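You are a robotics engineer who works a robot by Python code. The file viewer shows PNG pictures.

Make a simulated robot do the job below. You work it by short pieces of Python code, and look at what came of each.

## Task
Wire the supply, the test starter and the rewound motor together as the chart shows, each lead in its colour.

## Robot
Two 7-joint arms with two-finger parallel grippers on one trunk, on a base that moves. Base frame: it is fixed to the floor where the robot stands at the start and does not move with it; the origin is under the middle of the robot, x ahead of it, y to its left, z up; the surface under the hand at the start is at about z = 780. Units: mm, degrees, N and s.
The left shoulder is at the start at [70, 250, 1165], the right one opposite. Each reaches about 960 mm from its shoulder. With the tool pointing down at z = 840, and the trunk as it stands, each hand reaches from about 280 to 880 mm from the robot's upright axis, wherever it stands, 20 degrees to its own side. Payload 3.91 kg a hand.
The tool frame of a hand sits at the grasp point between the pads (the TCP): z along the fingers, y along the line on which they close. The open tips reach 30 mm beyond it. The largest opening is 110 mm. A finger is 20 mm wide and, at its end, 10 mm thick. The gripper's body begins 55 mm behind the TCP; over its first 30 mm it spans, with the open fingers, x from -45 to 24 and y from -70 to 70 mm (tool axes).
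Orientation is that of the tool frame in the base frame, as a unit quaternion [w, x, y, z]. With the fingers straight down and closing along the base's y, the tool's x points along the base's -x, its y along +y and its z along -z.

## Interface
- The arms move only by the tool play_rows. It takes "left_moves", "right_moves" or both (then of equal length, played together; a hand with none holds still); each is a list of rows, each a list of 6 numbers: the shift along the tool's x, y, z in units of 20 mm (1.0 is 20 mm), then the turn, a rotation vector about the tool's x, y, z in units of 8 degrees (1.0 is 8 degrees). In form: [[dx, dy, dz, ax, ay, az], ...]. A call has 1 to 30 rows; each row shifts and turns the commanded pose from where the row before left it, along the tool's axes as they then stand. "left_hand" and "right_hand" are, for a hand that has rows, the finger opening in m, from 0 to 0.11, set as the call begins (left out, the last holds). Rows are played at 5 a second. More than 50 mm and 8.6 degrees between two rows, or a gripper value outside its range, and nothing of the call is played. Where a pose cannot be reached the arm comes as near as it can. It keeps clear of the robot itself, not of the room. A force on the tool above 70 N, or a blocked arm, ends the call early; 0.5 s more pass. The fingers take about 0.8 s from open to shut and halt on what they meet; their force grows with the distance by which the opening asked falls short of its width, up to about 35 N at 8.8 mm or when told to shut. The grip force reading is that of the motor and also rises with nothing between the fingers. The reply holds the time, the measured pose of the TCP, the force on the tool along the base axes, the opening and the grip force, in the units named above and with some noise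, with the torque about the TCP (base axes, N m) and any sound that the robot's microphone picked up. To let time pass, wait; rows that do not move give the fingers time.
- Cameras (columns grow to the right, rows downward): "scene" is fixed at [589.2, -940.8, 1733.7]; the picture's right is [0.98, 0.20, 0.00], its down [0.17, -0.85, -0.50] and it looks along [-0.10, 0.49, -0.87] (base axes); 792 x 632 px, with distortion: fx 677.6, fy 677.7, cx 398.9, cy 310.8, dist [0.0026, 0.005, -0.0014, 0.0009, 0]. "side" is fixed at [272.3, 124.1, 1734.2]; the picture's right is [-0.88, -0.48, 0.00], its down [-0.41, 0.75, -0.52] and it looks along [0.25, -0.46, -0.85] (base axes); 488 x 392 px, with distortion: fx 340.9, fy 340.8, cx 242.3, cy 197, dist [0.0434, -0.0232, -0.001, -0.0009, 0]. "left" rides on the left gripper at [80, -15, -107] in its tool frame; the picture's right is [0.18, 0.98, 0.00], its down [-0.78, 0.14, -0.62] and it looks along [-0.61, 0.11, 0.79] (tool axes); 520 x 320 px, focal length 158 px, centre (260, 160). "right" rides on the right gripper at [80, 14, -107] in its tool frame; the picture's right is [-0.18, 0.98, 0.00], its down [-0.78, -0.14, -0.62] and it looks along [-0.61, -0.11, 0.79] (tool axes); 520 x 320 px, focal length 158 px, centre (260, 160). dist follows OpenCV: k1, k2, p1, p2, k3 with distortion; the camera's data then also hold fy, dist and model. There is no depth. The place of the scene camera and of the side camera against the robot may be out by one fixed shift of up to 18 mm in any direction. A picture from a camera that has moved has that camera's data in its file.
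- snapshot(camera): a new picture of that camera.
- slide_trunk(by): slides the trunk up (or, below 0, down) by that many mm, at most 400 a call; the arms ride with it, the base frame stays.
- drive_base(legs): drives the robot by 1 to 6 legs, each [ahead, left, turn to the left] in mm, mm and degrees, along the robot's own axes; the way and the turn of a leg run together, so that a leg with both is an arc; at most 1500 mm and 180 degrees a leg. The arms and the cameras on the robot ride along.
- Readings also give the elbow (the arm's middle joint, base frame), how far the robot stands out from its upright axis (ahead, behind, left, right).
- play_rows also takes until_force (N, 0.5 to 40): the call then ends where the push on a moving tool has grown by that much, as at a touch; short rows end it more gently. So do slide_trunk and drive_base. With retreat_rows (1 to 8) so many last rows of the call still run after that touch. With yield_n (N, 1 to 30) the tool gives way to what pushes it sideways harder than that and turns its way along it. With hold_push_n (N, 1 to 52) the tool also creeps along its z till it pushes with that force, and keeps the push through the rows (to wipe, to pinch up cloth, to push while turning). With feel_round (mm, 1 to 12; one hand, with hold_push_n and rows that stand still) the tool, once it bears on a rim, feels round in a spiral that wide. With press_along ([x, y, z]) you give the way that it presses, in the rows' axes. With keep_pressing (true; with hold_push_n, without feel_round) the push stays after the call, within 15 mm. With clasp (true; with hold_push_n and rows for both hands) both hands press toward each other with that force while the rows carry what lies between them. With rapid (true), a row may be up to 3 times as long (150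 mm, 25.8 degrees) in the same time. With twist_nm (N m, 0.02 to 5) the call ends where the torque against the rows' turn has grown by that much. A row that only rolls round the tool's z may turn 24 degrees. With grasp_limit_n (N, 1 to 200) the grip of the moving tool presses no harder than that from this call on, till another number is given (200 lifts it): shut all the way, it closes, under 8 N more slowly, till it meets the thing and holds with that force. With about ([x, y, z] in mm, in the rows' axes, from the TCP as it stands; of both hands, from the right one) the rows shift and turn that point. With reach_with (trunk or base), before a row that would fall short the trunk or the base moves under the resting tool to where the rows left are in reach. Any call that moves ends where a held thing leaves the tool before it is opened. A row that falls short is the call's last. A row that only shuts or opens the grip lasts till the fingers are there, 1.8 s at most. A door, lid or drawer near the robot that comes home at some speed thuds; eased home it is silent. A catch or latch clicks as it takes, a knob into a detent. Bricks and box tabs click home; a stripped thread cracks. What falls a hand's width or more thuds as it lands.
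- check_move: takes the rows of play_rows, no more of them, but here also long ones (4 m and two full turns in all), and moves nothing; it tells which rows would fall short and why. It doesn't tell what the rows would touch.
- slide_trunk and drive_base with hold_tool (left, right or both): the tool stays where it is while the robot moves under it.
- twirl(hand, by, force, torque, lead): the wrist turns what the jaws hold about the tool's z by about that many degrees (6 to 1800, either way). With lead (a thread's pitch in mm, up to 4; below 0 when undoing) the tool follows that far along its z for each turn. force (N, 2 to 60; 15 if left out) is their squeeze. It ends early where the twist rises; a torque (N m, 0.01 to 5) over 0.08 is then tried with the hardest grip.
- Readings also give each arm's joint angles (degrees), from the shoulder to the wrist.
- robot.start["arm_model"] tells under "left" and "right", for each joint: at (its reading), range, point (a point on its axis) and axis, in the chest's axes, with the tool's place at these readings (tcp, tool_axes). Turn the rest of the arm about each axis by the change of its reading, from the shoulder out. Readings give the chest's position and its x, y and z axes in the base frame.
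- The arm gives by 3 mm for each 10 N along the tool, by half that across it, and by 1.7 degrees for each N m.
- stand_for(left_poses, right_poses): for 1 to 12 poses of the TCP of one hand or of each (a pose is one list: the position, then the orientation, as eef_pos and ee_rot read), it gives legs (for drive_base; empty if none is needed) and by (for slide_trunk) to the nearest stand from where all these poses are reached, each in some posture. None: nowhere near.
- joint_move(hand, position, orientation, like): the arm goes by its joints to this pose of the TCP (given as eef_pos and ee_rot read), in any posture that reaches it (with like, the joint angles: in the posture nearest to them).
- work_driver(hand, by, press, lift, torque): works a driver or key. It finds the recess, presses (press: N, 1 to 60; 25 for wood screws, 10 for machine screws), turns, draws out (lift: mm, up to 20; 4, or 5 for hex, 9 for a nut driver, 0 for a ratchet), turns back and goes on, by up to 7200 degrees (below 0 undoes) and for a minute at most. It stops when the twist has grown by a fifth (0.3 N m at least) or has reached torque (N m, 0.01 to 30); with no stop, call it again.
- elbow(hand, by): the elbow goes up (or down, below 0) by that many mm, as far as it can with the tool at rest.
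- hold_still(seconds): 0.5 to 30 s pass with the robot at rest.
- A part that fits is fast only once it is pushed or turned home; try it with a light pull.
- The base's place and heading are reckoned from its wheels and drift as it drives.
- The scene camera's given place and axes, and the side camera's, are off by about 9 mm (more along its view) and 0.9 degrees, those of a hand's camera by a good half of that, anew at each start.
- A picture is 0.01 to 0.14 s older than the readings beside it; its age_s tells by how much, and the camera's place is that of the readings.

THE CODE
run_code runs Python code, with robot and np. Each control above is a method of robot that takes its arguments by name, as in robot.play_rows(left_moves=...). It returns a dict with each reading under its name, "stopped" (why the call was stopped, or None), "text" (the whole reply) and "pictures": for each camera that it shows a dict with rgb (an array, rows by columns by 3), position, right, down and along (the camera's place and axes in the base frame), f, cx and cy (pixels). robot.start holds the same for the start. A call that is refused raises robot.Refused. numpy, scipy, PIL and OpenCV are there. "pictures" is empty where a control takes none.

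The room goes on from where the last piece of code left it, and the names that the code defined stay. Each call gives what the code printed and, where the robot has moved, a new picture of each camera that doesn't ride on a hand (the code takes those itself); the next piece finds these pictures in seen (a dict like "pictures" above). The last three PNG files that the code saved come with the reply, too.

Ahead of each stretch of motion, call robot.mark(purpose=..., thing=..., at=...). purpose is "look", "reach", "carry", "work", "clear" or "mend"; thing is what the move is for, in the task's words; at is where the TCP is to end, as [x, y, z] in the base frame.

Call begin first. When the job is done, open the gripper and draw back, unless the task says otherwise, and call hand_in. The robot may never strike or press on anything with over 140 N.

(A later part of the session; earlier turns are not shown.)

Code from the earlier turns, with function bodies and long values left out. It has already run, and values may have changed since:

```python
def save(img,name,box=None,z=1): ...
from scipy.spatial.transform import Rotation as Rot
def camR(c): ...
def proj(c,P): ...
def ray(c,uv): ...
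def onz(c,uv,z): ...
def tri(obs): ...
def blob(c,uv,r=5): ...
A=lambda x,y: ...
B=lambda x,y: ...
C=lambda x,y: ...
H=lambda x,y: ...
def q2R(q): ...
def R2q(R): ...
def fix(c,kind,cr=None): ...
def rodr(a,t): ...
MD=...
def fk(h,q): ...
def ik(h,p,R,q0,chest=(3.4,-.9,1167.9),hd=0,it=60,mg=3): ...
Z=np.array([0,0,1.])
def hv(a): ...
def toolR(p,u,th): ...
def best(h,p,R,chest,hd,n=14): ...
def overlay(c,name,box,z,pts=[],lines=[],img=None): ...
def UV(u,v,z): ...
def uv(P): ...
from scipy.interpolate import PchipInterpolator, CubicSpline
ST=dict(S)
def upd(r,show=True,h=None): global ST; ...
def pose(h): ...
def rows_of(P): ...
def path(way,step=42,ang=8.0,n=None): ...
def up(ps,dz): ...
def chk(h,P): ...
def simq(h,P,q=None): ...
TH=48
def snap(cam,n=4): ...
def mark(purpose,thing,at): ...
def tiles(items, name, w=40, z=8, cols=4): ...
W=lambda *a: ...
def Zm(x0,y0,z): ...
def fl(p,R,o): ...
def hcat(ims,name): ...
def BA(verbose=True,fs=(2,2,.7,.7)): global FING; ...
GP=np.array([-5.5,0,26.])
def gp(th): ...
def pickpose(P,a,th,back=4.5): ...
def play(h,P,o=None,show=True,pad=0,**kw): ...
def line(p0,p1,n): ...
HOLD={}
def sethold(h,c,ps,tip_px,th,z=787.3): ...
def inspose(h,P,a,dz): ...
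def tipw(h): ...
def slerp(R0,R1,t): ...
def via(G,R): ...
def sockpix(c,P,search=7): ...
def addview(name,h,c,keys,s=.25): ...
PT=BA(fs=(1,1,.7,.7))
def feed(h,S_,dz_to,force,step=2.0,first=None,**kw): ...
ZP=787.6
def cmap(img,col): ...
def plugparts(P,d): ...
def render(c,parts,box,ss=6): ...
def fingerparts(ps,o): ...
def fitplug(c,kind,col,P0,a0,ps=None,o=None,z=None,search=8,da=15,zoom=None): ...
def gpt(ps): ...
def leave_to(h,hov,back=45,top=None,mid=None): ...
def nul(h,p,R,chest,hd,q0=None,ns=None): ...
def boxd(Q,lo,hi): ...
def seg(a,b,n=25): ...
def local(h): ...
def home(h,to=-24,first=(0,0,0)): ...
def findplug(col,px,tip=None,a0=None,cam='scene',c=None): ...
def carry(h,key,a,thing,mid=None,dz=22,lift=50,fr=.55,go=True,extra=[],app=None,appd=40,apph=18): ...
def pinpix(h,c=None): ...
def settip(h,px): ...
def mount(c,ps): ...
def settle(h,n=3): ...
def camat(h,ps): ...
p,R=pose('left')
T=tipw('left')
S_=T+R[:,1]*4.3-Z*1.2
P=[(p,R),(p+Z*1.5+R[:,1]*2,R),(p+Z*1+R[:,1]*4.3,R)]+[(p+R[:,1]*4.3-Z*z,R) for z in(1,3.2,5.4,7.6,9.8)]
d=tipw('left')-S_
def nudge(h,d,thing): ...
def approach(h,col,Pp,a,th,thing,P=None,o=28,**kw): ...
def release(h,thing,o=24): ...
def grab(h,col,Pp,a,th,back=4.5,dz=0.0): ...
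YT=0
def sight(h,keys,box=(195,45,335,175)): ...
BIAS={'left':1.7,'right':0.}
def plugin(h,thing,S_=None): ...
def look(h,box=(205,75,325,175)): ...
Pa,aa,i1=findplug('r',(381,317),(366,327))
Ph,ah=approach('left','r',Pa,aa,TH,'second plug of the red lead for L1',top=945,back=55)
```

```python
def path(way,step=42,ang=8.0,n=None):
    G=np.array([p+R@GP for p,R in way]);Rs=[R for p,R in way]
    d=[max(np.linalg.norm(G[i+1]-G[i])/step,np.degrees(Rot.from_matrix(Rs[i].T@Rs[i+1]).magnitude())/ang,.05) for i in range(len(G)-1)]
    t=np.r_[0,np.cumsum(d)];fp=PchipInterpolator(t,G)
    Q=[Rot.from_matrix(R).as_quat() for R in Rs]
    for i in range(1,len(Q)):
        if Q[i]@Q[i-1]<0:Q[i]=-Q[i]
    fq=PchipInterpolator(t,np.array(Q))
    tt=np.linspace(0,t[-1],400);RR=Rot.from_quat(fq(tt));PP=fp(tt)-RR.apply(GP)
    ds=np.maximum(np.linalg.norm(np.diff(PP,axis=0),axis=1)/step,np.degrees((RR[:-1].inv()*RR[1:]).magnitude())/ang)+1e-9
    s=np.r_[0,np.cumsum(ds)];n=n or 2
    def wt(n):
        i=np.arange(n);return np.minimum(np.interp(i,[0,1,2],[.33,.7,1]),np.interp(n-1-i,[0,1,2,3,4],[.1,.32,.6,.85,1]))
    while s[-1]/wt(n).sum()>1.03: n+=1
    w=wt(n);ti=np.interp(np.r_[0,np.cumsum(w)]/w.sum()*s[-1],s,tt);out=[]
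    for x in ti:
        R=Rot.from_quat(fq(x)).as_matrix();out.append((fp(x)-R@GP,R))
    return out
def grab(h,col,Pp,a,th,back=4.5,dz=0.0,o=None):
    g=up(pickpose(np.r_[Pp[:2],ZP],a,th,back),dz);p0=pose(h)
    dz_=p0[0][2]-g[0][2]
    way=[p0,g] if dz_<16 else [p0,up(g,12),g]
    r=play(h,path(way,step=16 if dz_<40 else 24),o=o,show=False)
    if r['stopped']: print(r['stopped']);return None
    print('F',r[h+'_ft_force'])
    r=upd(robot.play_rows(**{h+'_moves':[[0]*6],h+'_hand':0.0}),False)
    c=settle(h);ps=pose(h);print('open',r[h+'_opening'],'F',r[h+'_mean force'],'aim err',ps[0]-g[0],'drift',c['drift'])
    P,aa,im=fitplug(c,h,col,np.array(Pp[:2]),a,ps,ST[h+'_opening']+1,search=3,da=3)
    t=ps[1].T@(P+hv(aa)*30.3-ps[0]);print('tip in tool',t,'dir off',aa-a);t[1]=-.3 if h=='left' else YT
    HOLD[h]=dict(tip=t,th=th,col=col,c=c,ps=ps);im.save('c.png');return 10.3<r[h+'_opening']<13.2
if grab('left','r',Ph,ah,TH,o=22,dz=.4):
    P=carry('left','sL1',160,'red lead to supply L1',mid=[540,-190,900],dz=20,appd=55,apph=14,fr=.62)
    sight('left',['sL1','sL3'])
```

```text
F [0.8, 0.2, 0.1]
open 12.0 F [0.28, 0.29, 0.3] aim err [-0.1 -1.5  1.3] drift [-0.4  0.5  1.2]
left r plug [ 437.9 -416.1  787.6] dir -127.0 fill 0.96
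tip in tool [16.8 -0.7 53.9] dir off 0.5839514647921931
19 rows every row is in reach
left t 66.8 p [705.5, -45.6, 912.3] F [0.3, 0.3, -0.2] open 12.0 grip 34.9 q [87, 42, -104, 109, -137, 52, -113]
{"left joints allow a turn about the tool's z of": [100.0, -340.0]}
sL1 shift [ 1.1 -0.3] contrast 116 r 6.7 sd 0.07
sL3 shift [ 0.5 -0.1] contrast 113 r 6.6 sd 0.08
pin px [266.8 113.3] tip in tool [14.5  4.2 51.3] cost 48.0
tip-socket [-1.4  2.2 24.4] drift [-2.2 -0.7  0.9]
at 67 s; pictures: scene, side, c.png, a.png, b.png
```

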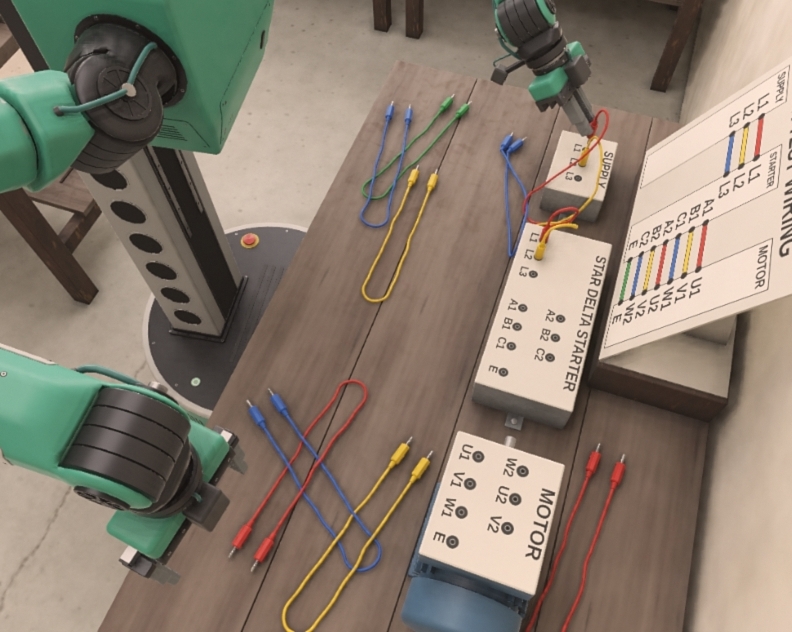

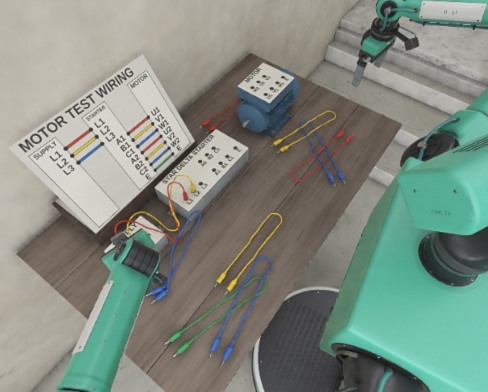

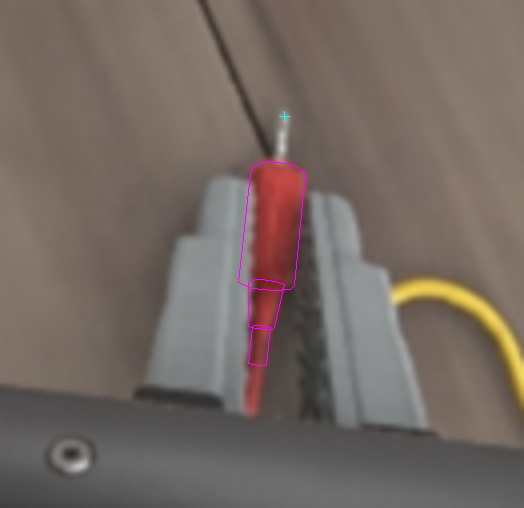

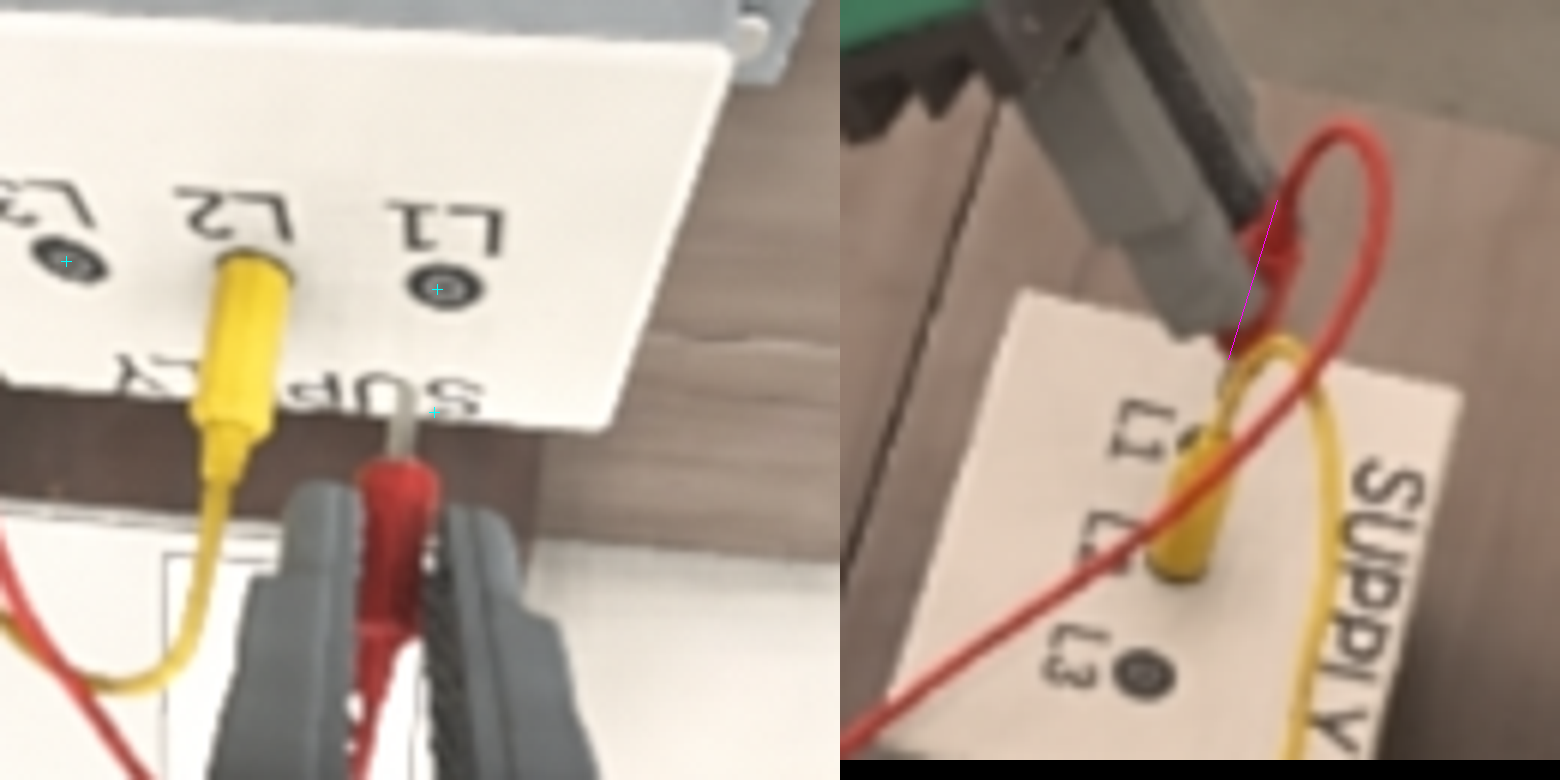

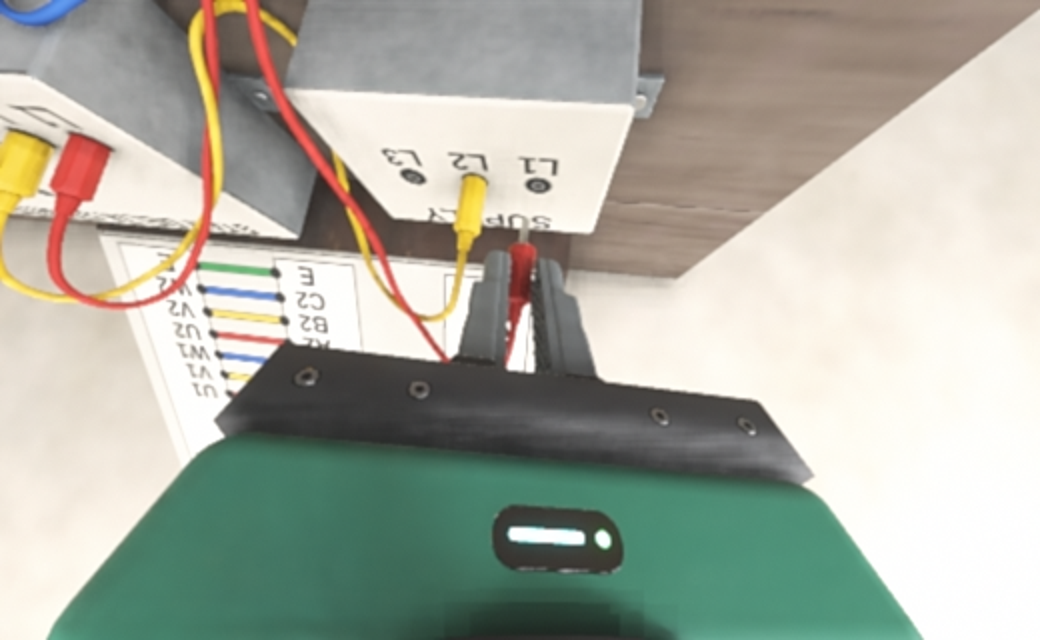

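```python
settip('left',(262.0,108.4))
print(plugin('left','push red plug into supply L1'));look('left')
sc=snap('scene');save(sc,'b.png',(480,100,630,290),6)
```

```text
tip [17.4 -1.4 54.6]
socket offset [-0.7  1.3  0.2] res 0.4
above [1.5 3.  3.6] side shift [1.8]
tip-socket [ 1.3 -1.7 -7.6]
F [ 1.1 -1.1 -2.4] stopped in row 5 (left hand): 
tip-socket [  3.   -1.7 -16.7]
F [-0.1, -1.2, 10.6] heard snap None
pull [2.18, -2.9, 0.64] tip-socket [  2.9  -1.7 -16.6] heard None
True
at 72 s; pictures: scene, side, a.png, b.png
```

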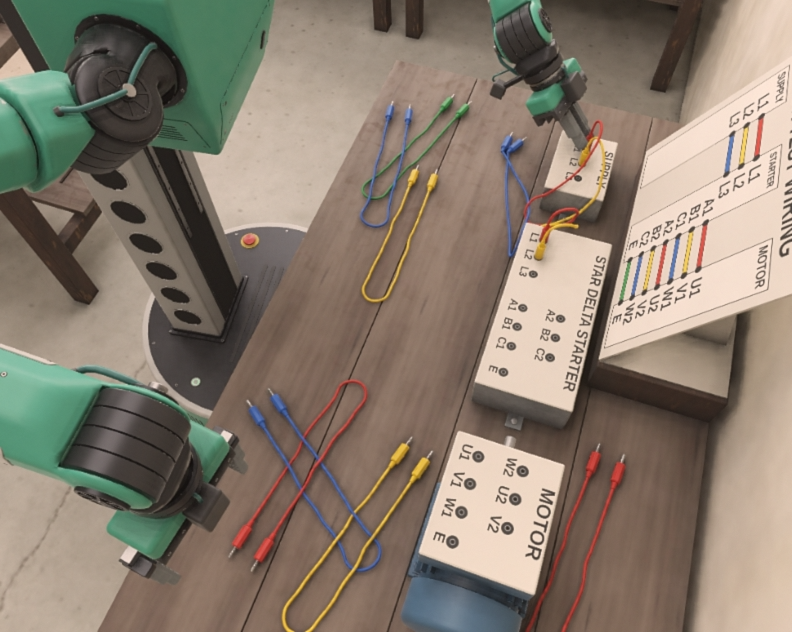

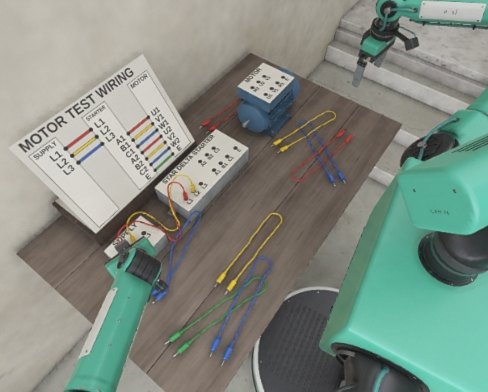

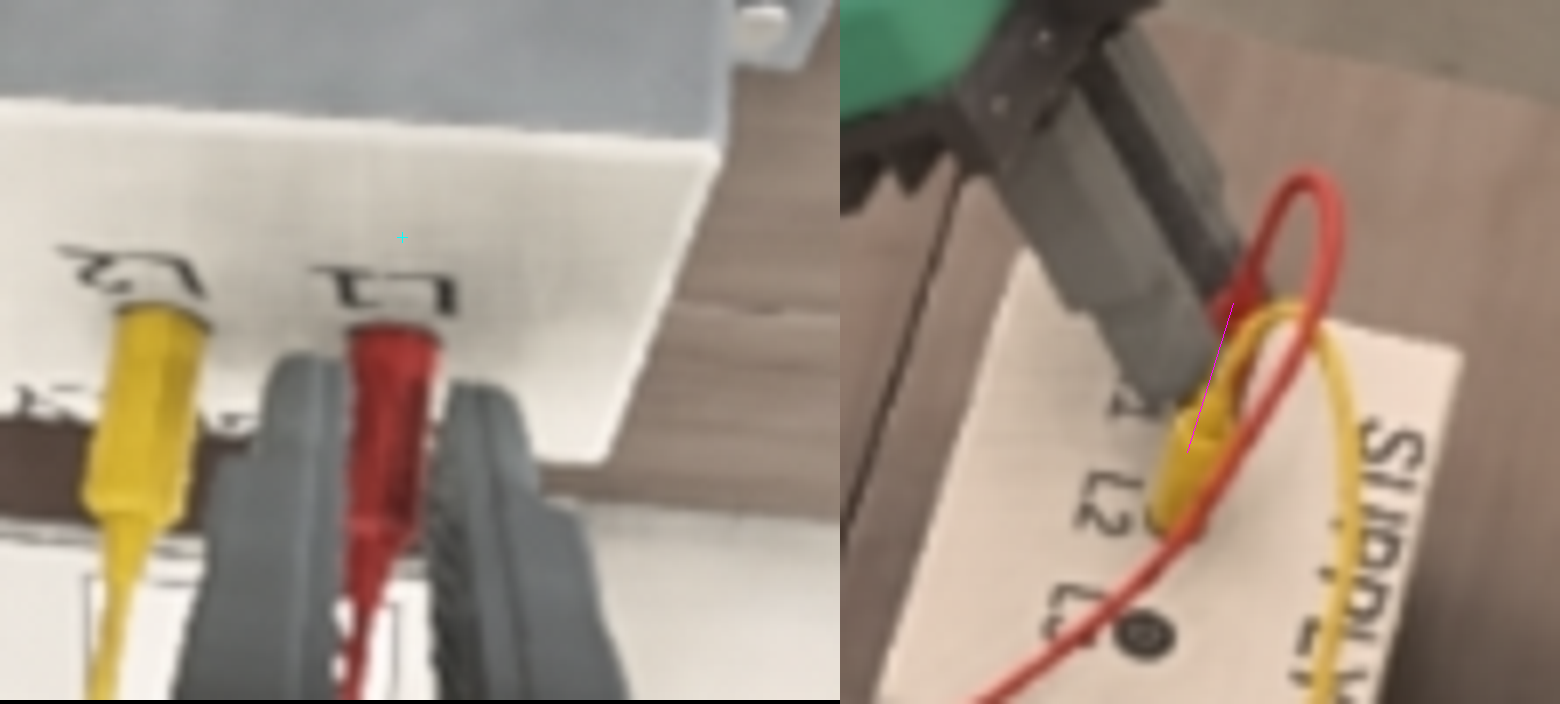

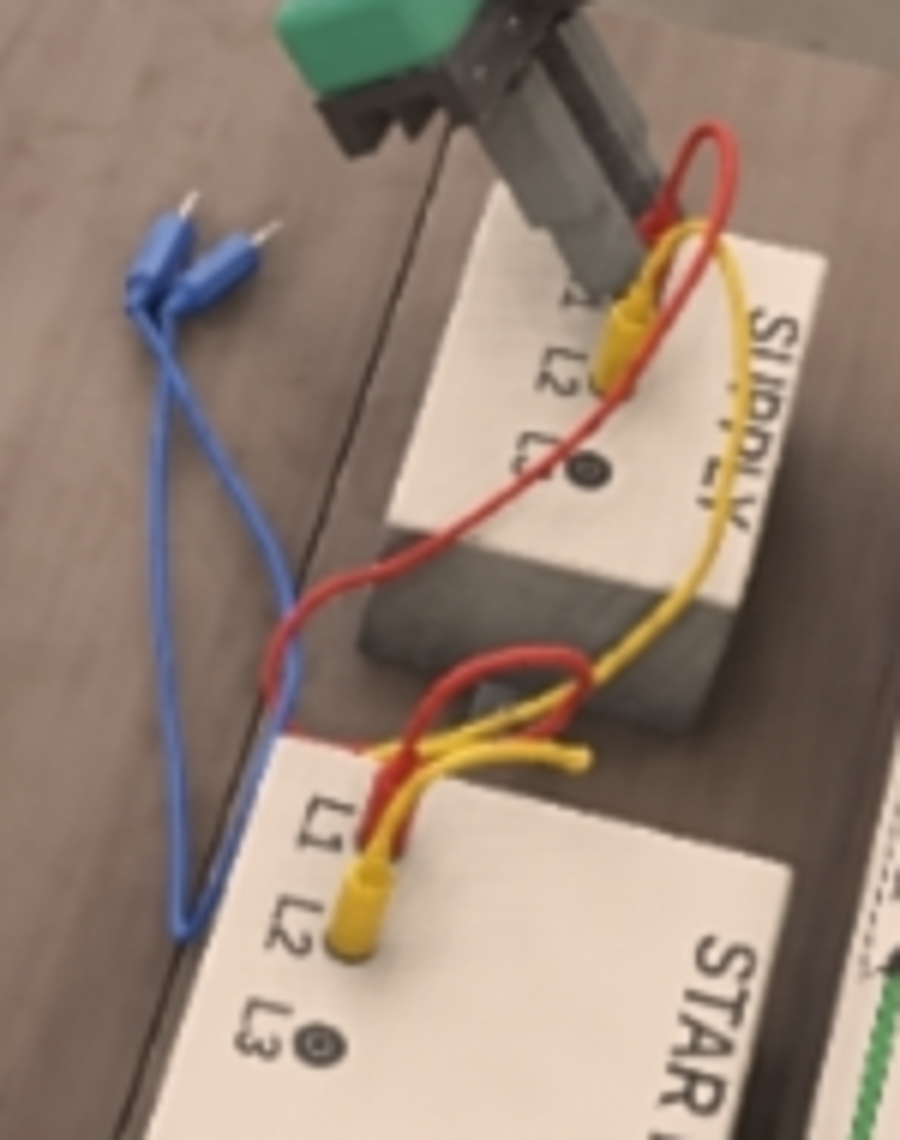

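```python
z6=Zm(480,100,6);sf=fix(sc,'scene')
B2={}
for k,cpx,tpx in(('a',z6(162,250),z6(196,192)),('b',z6(222,272),z6(278,222))):
    P0=onz(sf,cpx,ZP);T=onz(sf,tpx,ZP);B2[k]=(P0,np.degrees(np.arctan2(*(T-P0)[[1,0]])));print(k,P0,B2[k][1],np.linalg.norm(T-P0))
print([onz(sf,z6(*u),783) for u in((170,350),(160,420),(157,550),(170,800),(182,935))])
sd=snap('side',6);sc=snap('scene',6)
ls=[]
for k in B2: P0,a_=B2[k];n_=np.cross(Z,hv(a_));ls.append([P0+hv(a_)*s+n_*t for s,t in((14,7),(14,-7),(-14,-7),(-14,7),(14,7))])
hcat([overlay(sf,None,(490,122,540,172),14,lines=ls,img=sc['rgb']),overlay(fix(sd,'side'),None,(135,265,185,315),14,lines=ls)],'a.png')
```

```text
a [591.   -2.9 787.6] 73.9944557289461 27.78024522652504
b [610.3  -8.9 787.6] 58.45481056945851 28.53328107068566
[array([598.2, -39.7, 783. ]), array([598.5, -68.7, 783. ]), array([ 603.5, -120.1,  783. ]), array([ 617.8, -212.1,  783. ]), array([ 626.5, -258.7,  783. ])]
at 72 s; pictures: a.png
```

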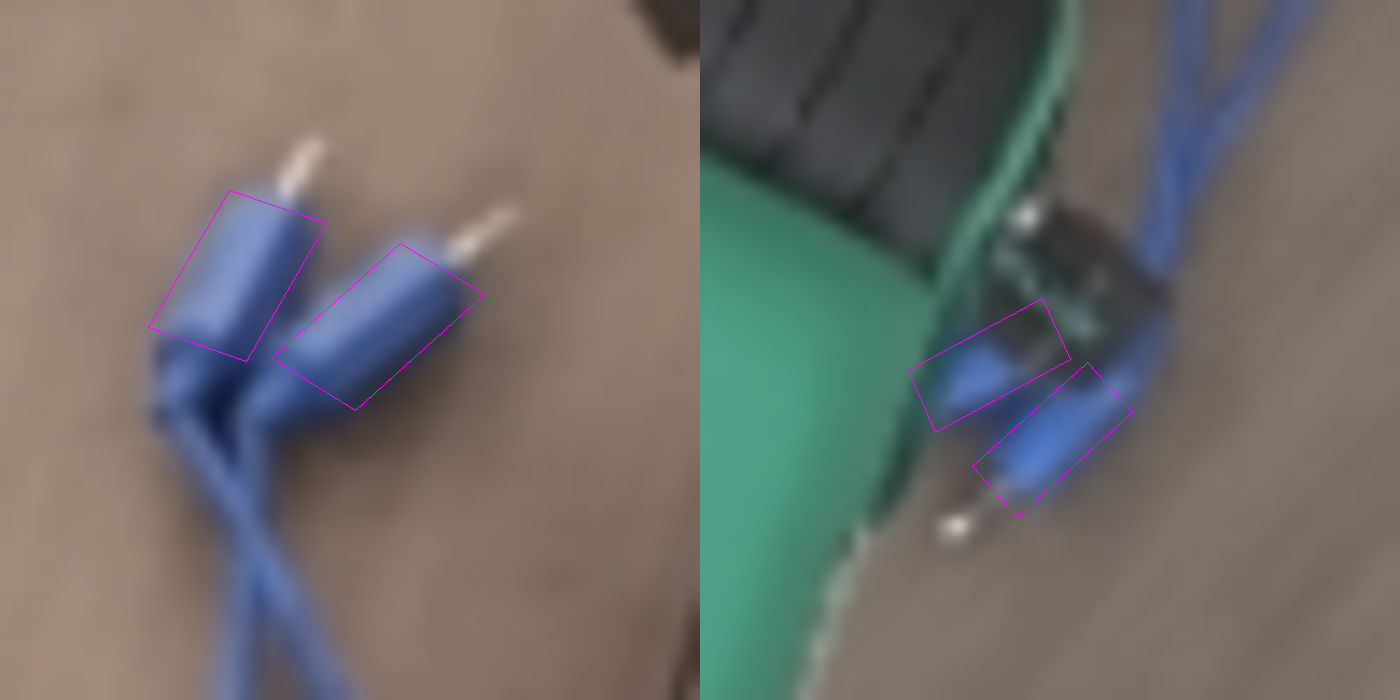

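```python
def vpose(P,a,s,zt):
    R=toolR(hv(a+180),Z,0);return np.r_[(np.array(P)+hv(a)*s)[:2],zt+30],R
Pa,aa=B2['a'];Pa=Pa+[0.5,1.5,0]
g=vpose(Pa,aa,28.5,782.3);hov=up(g,28)
p0=pose('left');Gb=gpt(p0)-p0[1][:,2]*55+Z*8
P=path([p0,via(Gb,p0[1]),via(np.r_[gpt(hov)[:2],885],slerp(p0[1],hov[1],.75)),hov]);r=chk('left',P+[g])
if 'every row' in r['text']:
    release('left','red plug in supply L1',22)
    P=path([pose('left'),via(Gb,p0[1]),via(np.r_[gpt(hov)[:2],885],slerp(p0[1],hov[1],.75)),hov])
    mark('mend','blue plug that lies against its twin',g[0]);play('left',P,o=17)
    c=settle('left');cf=fix(c,'left');ls=[]
    for k in B2: P0,a_=B2[k];n_=np.cross(Z,hv(a_));ls+=[[P0+hv(a_)*s+n_*t for s,t in((14,7),(14,-7),(-14,-7),(-14,7),(14,7))],[P0+hv(a_)*14,P0+hv(a_)*30]]
    overlay(cf,'a.png',(200,60,320,170),9,lines=ls)
```

```text
19 rows: every row is in reach
open 22.0 [-0.2, 0.3, -0.4] None
left t 76.4 p [601.8, 24.7, 839.9] F [-0.9, 0.6, -0.3] open 17.1 grip 0.0 q [76, 44, -92, 105, -104, 81, -44]
{"left joints allow a turn about the tool's z of": [130.0, -220.0]}
at 76 s; pictures: scene, side, a.png
```

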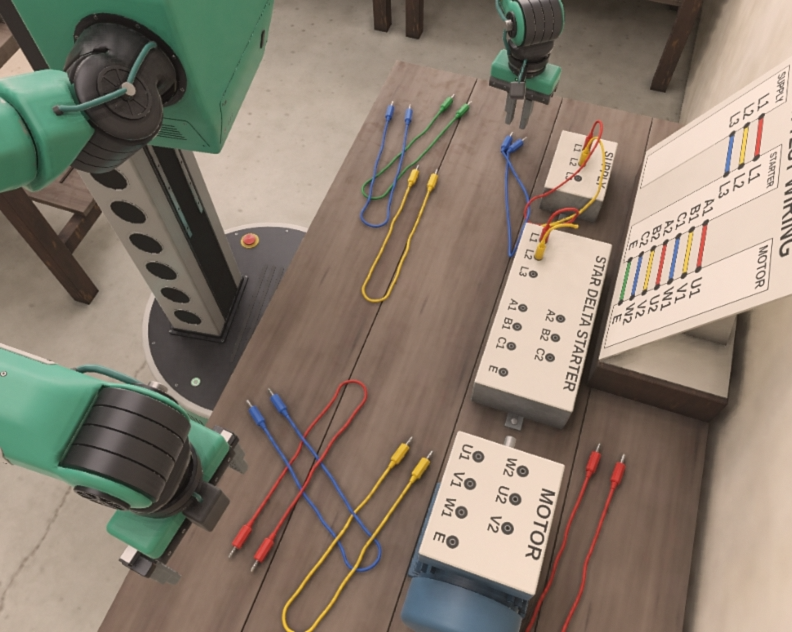

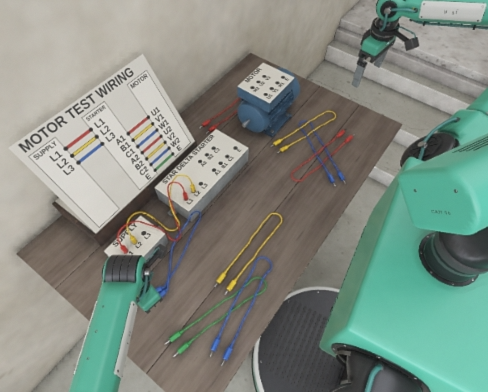

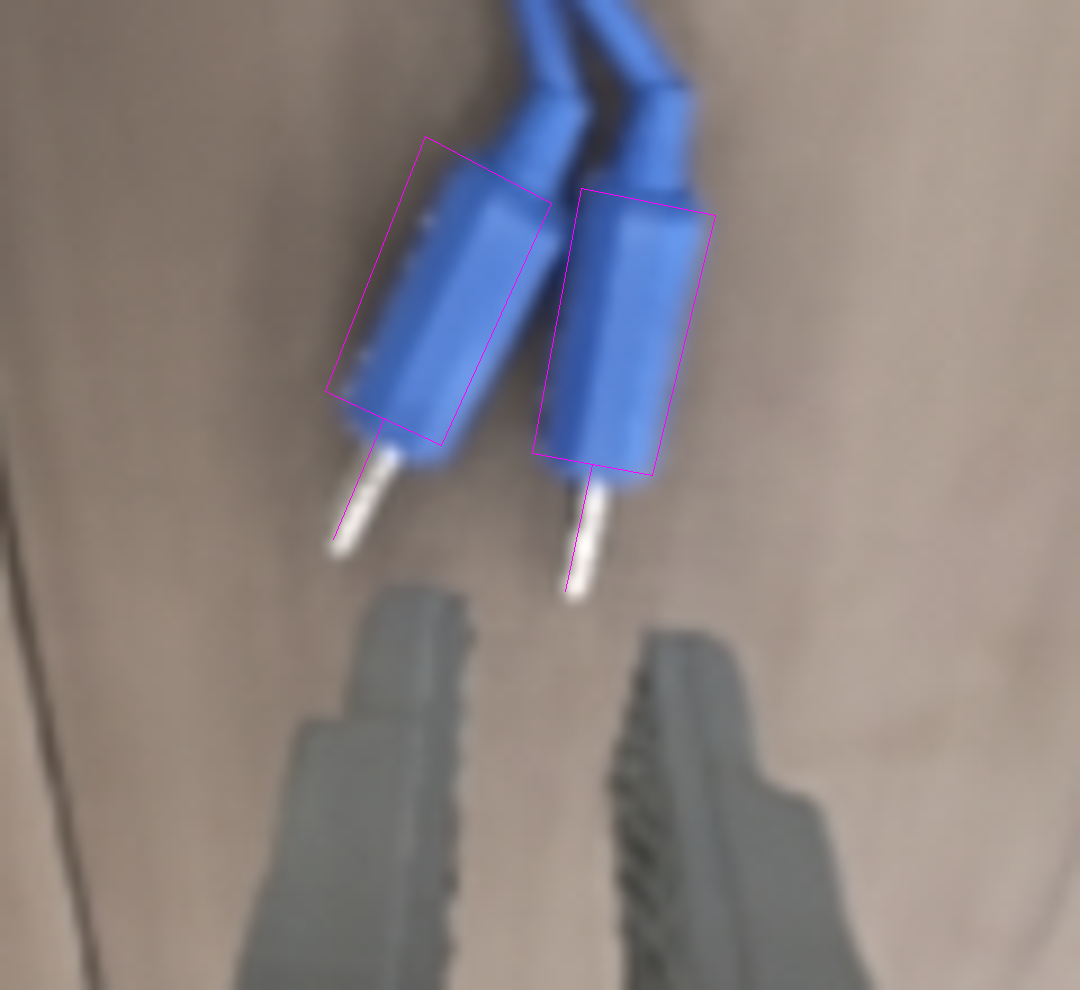

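```python
z9=Zm(200,60,9);T=onz(cf,z9(575,601),ZP);Sh=onz(cf,z9(597,484),ZP);aa=np.degrees(np.arctan2(*(T-Sh)[[1,0]]));aa=(aa+74)/2;Pa=T-hv(aa)*30.5;print(Pa,aa)
g=vpose(Pa,aa,29,783)
r=play('left',path([pose('left'),up(g,10),g],step=16),o=14)
if abs(r['left_ft_force'][2])<4:
    r=upd(robot.play_rows(left_moves=[[0]*6],left_hand=0.0),h='left');settle('left')
    g2=vpose(Pa+[-36,0,0],aa+8,29,783.3)
    mark('mend','slide the blue plug clear of its twin',g2[0])
    p0=pose('left');g2=(g2[0]+p0[0]-g[0],g2[1])
    r=play('left',path([p0,up(line(p0,g2,2)[1],2.5),g2],step=14))
    release('left','blue plug, now lying free',17)
c=settle('left');save(c,'a.png',(170,40,350,190),6)
```

```text
[590.2  -2.1 787.6] 74.77978173385205
left t 77.7 p [598.8, 26.5, 812.0] F [-0.3, 0.4, -0.3] open 14.1 grip 0.1 q [73, 44, -93, 104, -106, 78, -44]
{"left joints allow a turn about the tool's z of": [130.0, -220.0]}
left t 78.4 p [598.4, 26.5, 811.6] F [-0.1, -0.1, 0.0] open 2.5 grip 35.2 q [73, 44, -93, 104, -106, 78, -44]
{'left_mean force': [-0.13, -0.04, -0.16], 'right_mean force': [0.17, 0.12, 0.21], "left joints allow a turn about the tool's z of": [130.0, -220.0]}
left t 80.0 p [558.2, 26.0, 812.4] F [0.1, -0.3, -0.9] open 2.5 grip 35.4 q [72, 47, -93, 111, -108, 80, -31]
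{"left joints allow a turn about the tool's z of": [140.0, -210.0]}
open 17.6 [0.2, 0.6, -0.2] None
at 81 s; pictures: scene, side, a.png
```

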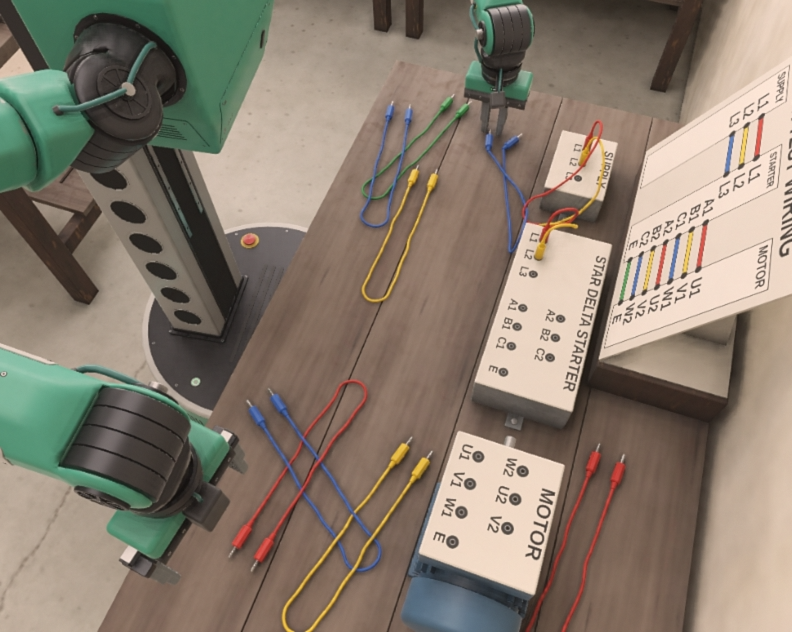

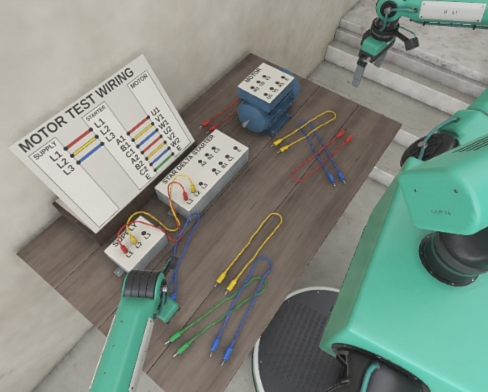

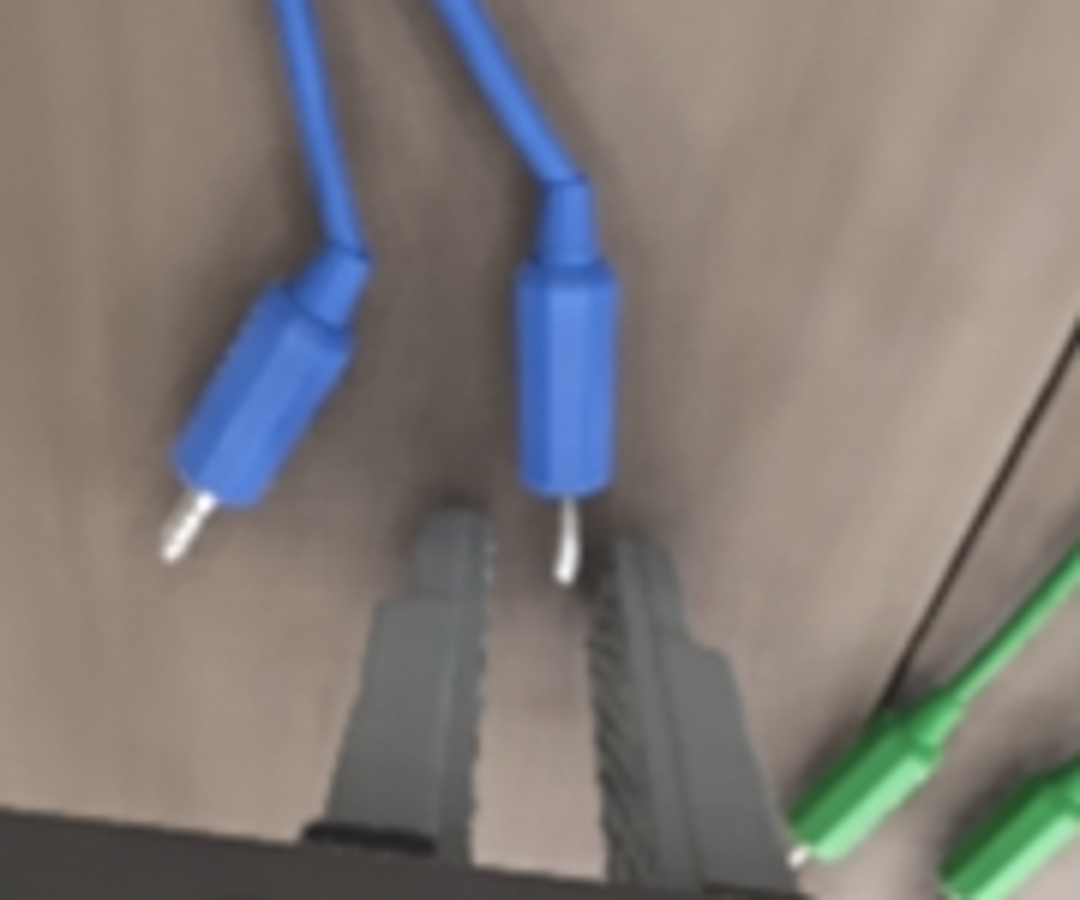

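```python
Pa,aa,i1=fitplug(c,'left','b',[554,-2],88,pose('left'),17.6,search=5,da=8)
Ps,as_,i2=findplug('b',(488,144),a0=90);hcat([i1,i2],'a.png')
settle('right',1)
g=pickpose(Pa,aa,TH);hov=up(g,28);p0=pose('right')
PR=path([p0,via([450,-450,1000],slerp(p0[1],hov[1],.5)),via(gpt(hov)+[-15,-70,60],slerp(p0[1],hov[1],.95)),hov]);chk('right',PR+[g])
for q,e,pts in simq('right',PR+[g])[::4]: print(q,'%.3f'%e,pts[3])
p0=pose('left');park=(np.array([400,330,1000.]),toolR(hv(205),Z,0))
PL=path([p0,up(p0,60),via([500,170,950],slerp(p0[1],park[1],.5)),park]);chk('left',PL)
```

```text
left b plug [556.2  -5.7 787.6] dir 98.2 fill 0.94
scene b plug [558.1  -8.5 787.6] dir 98.6 fill 0.88
25 rows: every row is in reach
[  41.7  122.7  -52.   112.8  -69.6   76.8 -169. ] 0.000 [  -5.8 -770.8 1327.4]
[  33.5  114.5  -36.9  121.1  -64.3   82.6 -140.1] 0.000 [  47.9 -794.6 1306. ]
[ 26.9  68.9  -7.9 126.6 -72.6 111.4 -88.9] 0.000 [ 204.7 -798.4 1046.6]
[ 41.4  46.4 -27.6 125.3 -80.4 105.6 -59.2] 0.000 [ 321.2 -709.4  967.9]
[ 41.4  27.8 -39.2 117.2 -96.   94.  -43.7] 0.000 [ 370.7 -602.   908.9]
[  38.4   11.7  -47.6  101.8 -110.7   80.6  -39.1] 0.000 [ 377.  -493.3  867.2]
[  36.4    5.5  -50.6   91.7 -115.2   73.6  -41.9] 0.000 [ 368.9 -449.6  854. ]
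14 rows: every row is in reach
at 81 s; pictures: scene, side, a.png
```

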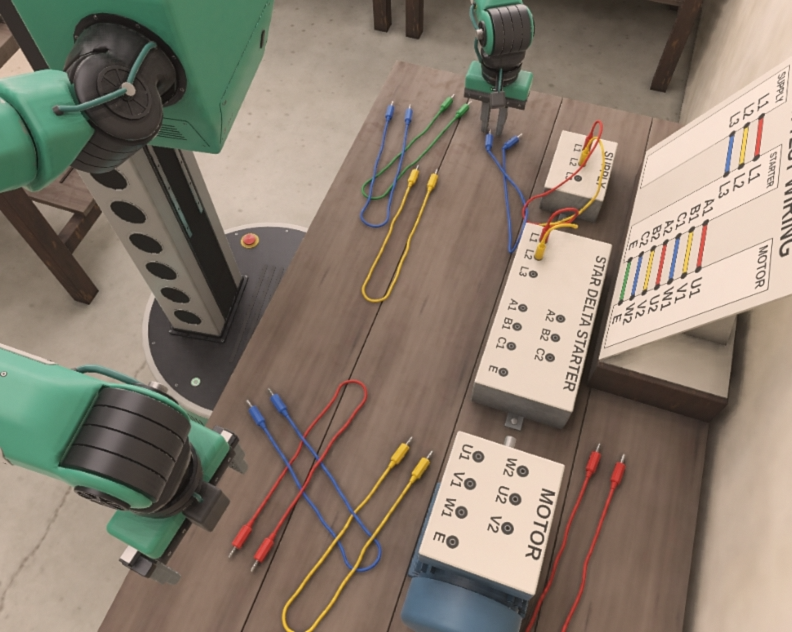

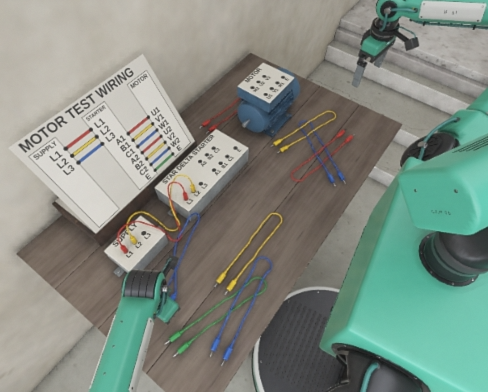

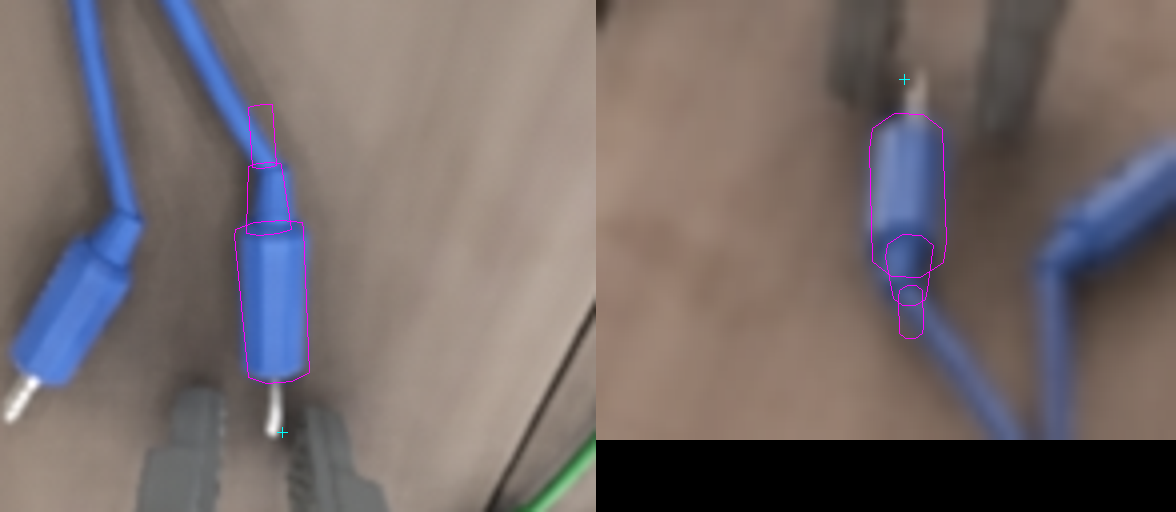

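```python
def plugparts(P,d):
    n=np.cross(Z,d);n/=np.linalg.norm(n);w=np.cross(d,n);t=np.radians(np.arange(8)*45+22.5)
    ring=lambda s,r:P+d*s+r*(np.cos(t)[:,None]*n+np.sin(t)[:,None]*w)
    return [np.r_[ring(14.3,7.1),ring(-14.3,7.1)],np.r_[ring(-14.3,4.6),ring(-25,3.2)]]
Pa,aa,i1=fitplug(c,'left','b',[554,-2],88,pose('left'),17.6,search=5,da=8)
def CH(): return np.array(ST['chest position']),ST['robot x, y, heading'][2]
def family(h,ps,q0):
    """walk along the elbow's circle"""
    q,e,pts=ik(h,*ps,q0,*CH());out=[]
    if e>2e-3:return out
    out=[(q,pts)]
    for sg in(1,-1):
        qq=q.copy();prev=None
        for i in range(22):
            pp,RR,pt,axs=fk(h,qq);J=np.r_[np.cross(axs,pp-pt).T/300,axs.T];n=np.linalg.svd(J)[2][-1]
            if prev is None:n*=sg
            elif n@prev<0:n=-n
            prev=n;q2,e,p2=ik(h,*ps,qq+n*12,*CH())
            if e>2e-3 or np.abs(q2-qq).max()<2:break
            qq=q2;out.insert(0,(qq,p2)) if sg<0 else out.append((qq,p2))
    return out
def margin(h,q): rg=MD[h]['rg'];return np.minimum(q-rg[:,0],rg[:,1]-q).min()
g=pickpose(Pa,87,TH);hov=up(g,28);pre=(g[0]+[-20,-30,105],g[1])
seq=line(pre,g,3)+line(g,up(g,60),2)+line(up(g,60),inspose('right',PT['sL3'],195,20),12)+[inspose('right',PT['sL3'],195,-15)]
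for q,pts in family('right',pre,[58,17,-85,93,-134,41,18])[::2]:
    o=simq('right',seq,q);print(q.round(),pts[3].round(),'| min margin %.0f min elbow z %.0f maxerr %.3f'%(min(margin('right',x[0]) for x in o),min(x[2][3,2] for x in o),max(x[1] for x in o)),'min j6 %.0f'%min(x[0][5] for x in o),o[-1][0].round())
```

```text
left b plug [556.5  -6.5 787.6] dir 94.8 fill 0.99
[  17.  -18.  -22.  108. -147.  104.  -46.] [ 252. -294.  813.] | min margin 3 min elbow z 802 maxerr 0.000 min j6 80 [  52.   12.  -65.   95. -161.   80. -127.]
[  23.   -7.  -31.  108. -136.   95.  -35.] [ 294. -370.  811.] | min margin 8 min elbow z 800 maxerr 0.000 min j6 78 [  58.   14.  -73.   95. -156.   78. -120.]
[  31.    4.  -42.  108. -127.   84.  -26.] [ 341. -441.  834.] | min margin 12 min elbow z 817 maxerr 0.000 min j6 73 [  65.   16.  -82.   95. -152.   74. -113.]
[  41.   13.  -53.  108. -119.   73.  -18.] [ 388. -499.  879.] | min margin 17 min elbow z 853 maxerr 0.000 min j6 62 [  73.   16.  -92.   95. -147.   70. -106.]
[  52.   19.  -67.  108. -113.   60.  -11.] [ 430. -540.  940.] | min margin 22 min elbow z 903 maxerr 0.000 min j6 52 [  82.   15. -103.   95. -142.   65.  -98.]
[  65.   22.  -81.  108. -108.   48.   -6.] [ 463. -561. 1010.] | min margin 26 min elbow z 963 maxerr 0.000 min j6 40 [  91.   12. -114.   95. -138.   58.  -89.]
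[  77.   23.  -95.  108. -104.   36.   -0.] [ 488. -563. 1085.] | min margin 22 min elbow z 1028 maxerr 0.000 min j6 29 [ 100.    7. -125.   95. -135.   51.  -79.]
[  90.   20. -110.  108. -100.   23.    5.] [ 502. -547. 1163.] | min margin 11 min elbow z 1096 maxerr 0.000 min j6 17 [ 107.    1. -136.   95. -133.   43.  -69.]
[ 102.   15. -123.  108.  -98.   10.   12.] [ 506. -512. 1237.] | min margin 5 min elbow z 1158 maxerr 0.001 min j6 3 [ 112.   -4. -142.   95. -132.   38.  -62.]
[ 107.   11. -130.  108. -108.    3.   26.] [ 502. -486. 1273.] | min margin 3 min elbow z 1171 maxerr 0.367 min j6 -10 [ 113.   -6. -144.   95. -132.   36.  -59.]
[ 108.   10. -131.  108. -124.    2.   43.] [ 501. -479. 1281.] | min margin 3 min elbow z 1178 maxerr 0.367 min j6 -8 [ 113.   -6. -144.   95. -132.   36.  -59.]
[ 109.    9. -132.  108. -140.    1.   61.] [ 500. -476. 1284.] | min margin 3 min elbow z 1180 maxerr 0.367 min j6 -8 [ 113.   -6. -144.   95. -132.   36.  -59.]
[ 109.    9. -132.  108. -157.    1.   78.] [ 500. -475. 1286.] | min margin 3 min elbow z 1182 maxerr 0.278 min j6 -7 [ 113.   -6. -144.   95. -132.   36.  -59.]
[ 109.    9. -132.  108. -174.    1.   95.] [ 500. -474. 1287.] | min margin -10 min elbow z 1182 maxerr 0.278 min j6 -7 [ 113.   -6. -144.   95. -132.   36.  -59.]
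[ 109.    9. -132.  108. -169.    1.   90.] [ 500. -474. 1287.] | min margin -5 min elbow z 1182 maxerr 0.278 min j6 -7 [ 113.   -6. -144.   95. -132.   36.  -59.]
[ 109.    9. -132.  108. -186.    1.  107.] [ 500. -473. 1288.] | min margin -22 min elbow z 1182 maxerr 0.278 min j6 -7 [ 113.   -6. -144.   95. -132.   36.  -59.]
[ 109.    9. -132.  108. -161.    1.   81.] [ 500. -475. 1286.] | min margin 3 min elbow z 1182 maxerr 0.278 min j6 -7 [ 113.   -6. -144.   95. -132.   36.  -59.]
at 81 s; pictures: none, as the robot has not moved
```

```python
def jpath(h,q1,n=12):
    q0=np.array(ST[h+'_joint angles']);ch,hd=CH();Rb=rodr(Z,np.radians(hd))
    for t in np.linspace(0,1,n):
        p,R,pts,_=fk(h,q0+(np.array(q1)-q0)*t);print('  tcp',(Rb@p+ch).round(),'elbow',(Rb@pts[3]+ch).round())
def jmove(h,ps,like):
    r=upd(robot.joint_move(hand=h,position=[float(x) for x in ps[0]],orientation=R2q(ps[1]),like=[float(x) for x in like]),h=h);return r
q1=ik('right',*pre,[68,22,-85,108,-107,45,-5],*CH())[0];jpath('right',q1,7)
mark('clear','left hand, out of the way of the right',park[0]);r=play('left',PL)
if not r['stopped']:
    mark('reach','first plug of the blue lead for L3',g[0]);r=jmove('right',pre,q1)
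    c=settle('right');rA=c;prA=pose('right');sc=snap('scene')
    P1,a1,i1=fitplug(c,'right','b',Pa,aa,pose('right'),110,search=5,da=6);P2,a2,i2=findplug('b',(488,144),a0=94,c=sc)
    overlay(fix(c,'right'),'a.png',(0,0,520,320),2.8,pts=[PT[k] for k in('sL3','ga','gb','b1a','b1b','y1a','y1b')]+[Pa])
```

```text
tcp [ 349. -815. 1059.] elbow [ -10. -768. 1331.]
  tcp [ 430. -757.  971.] elbow [  56. -814. 1244.]
  tcp [ 508. -657.  906.] elbow [ 140. -826. 1164.]
  tcp [ 570. -525.  870.] elbow [ 234. -804. 1098.]
  tcp [ 601. -370.  864.] elbow [ 327. -749. 1052.]
  tcp [ 591. -209.  882.] elbow [ 410. -666. 1030.]
  tcp [535. -57. 914.] elbow [ 470. -563. 1029.]
left t 84.2 p [400.7, 329.5, 999.2] F [-0.5, -0.3, 0.5] open 17.6 grip 0.0 q [84, 102, -80, 127, -87, 92, -130]
{"left joints allow a turn about the tool's z of": [40.0, -300.0]}
right t 87.8 p [617.1, -279.0, 878.6] F [8.4, -8.2, 1.5] open 109.9 grip 0.4 q [63, 46, -76, 111, -106, 53, -28]
STOPPED: stopped (right hand): the force on the tool passed its limit at 85 N (the readings are from after the stop); the commanded pose is now the measured one
{'stops so far': '1, the hardest at 85 N', 'stopped (right hand)': 'the force on the tool passed its limit at 85 N (the readings are from after the stop); the commanded pose is now the measured one'}
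right b plug [551.5 -11.5 787.6] dir 88.8 fill 0.00
scene b plug [558.4 -10.6 787.6] dir 96.8 fill 0.88
at 88 s; hardest force stop 85 N; pictures: scene, side, a.png
```

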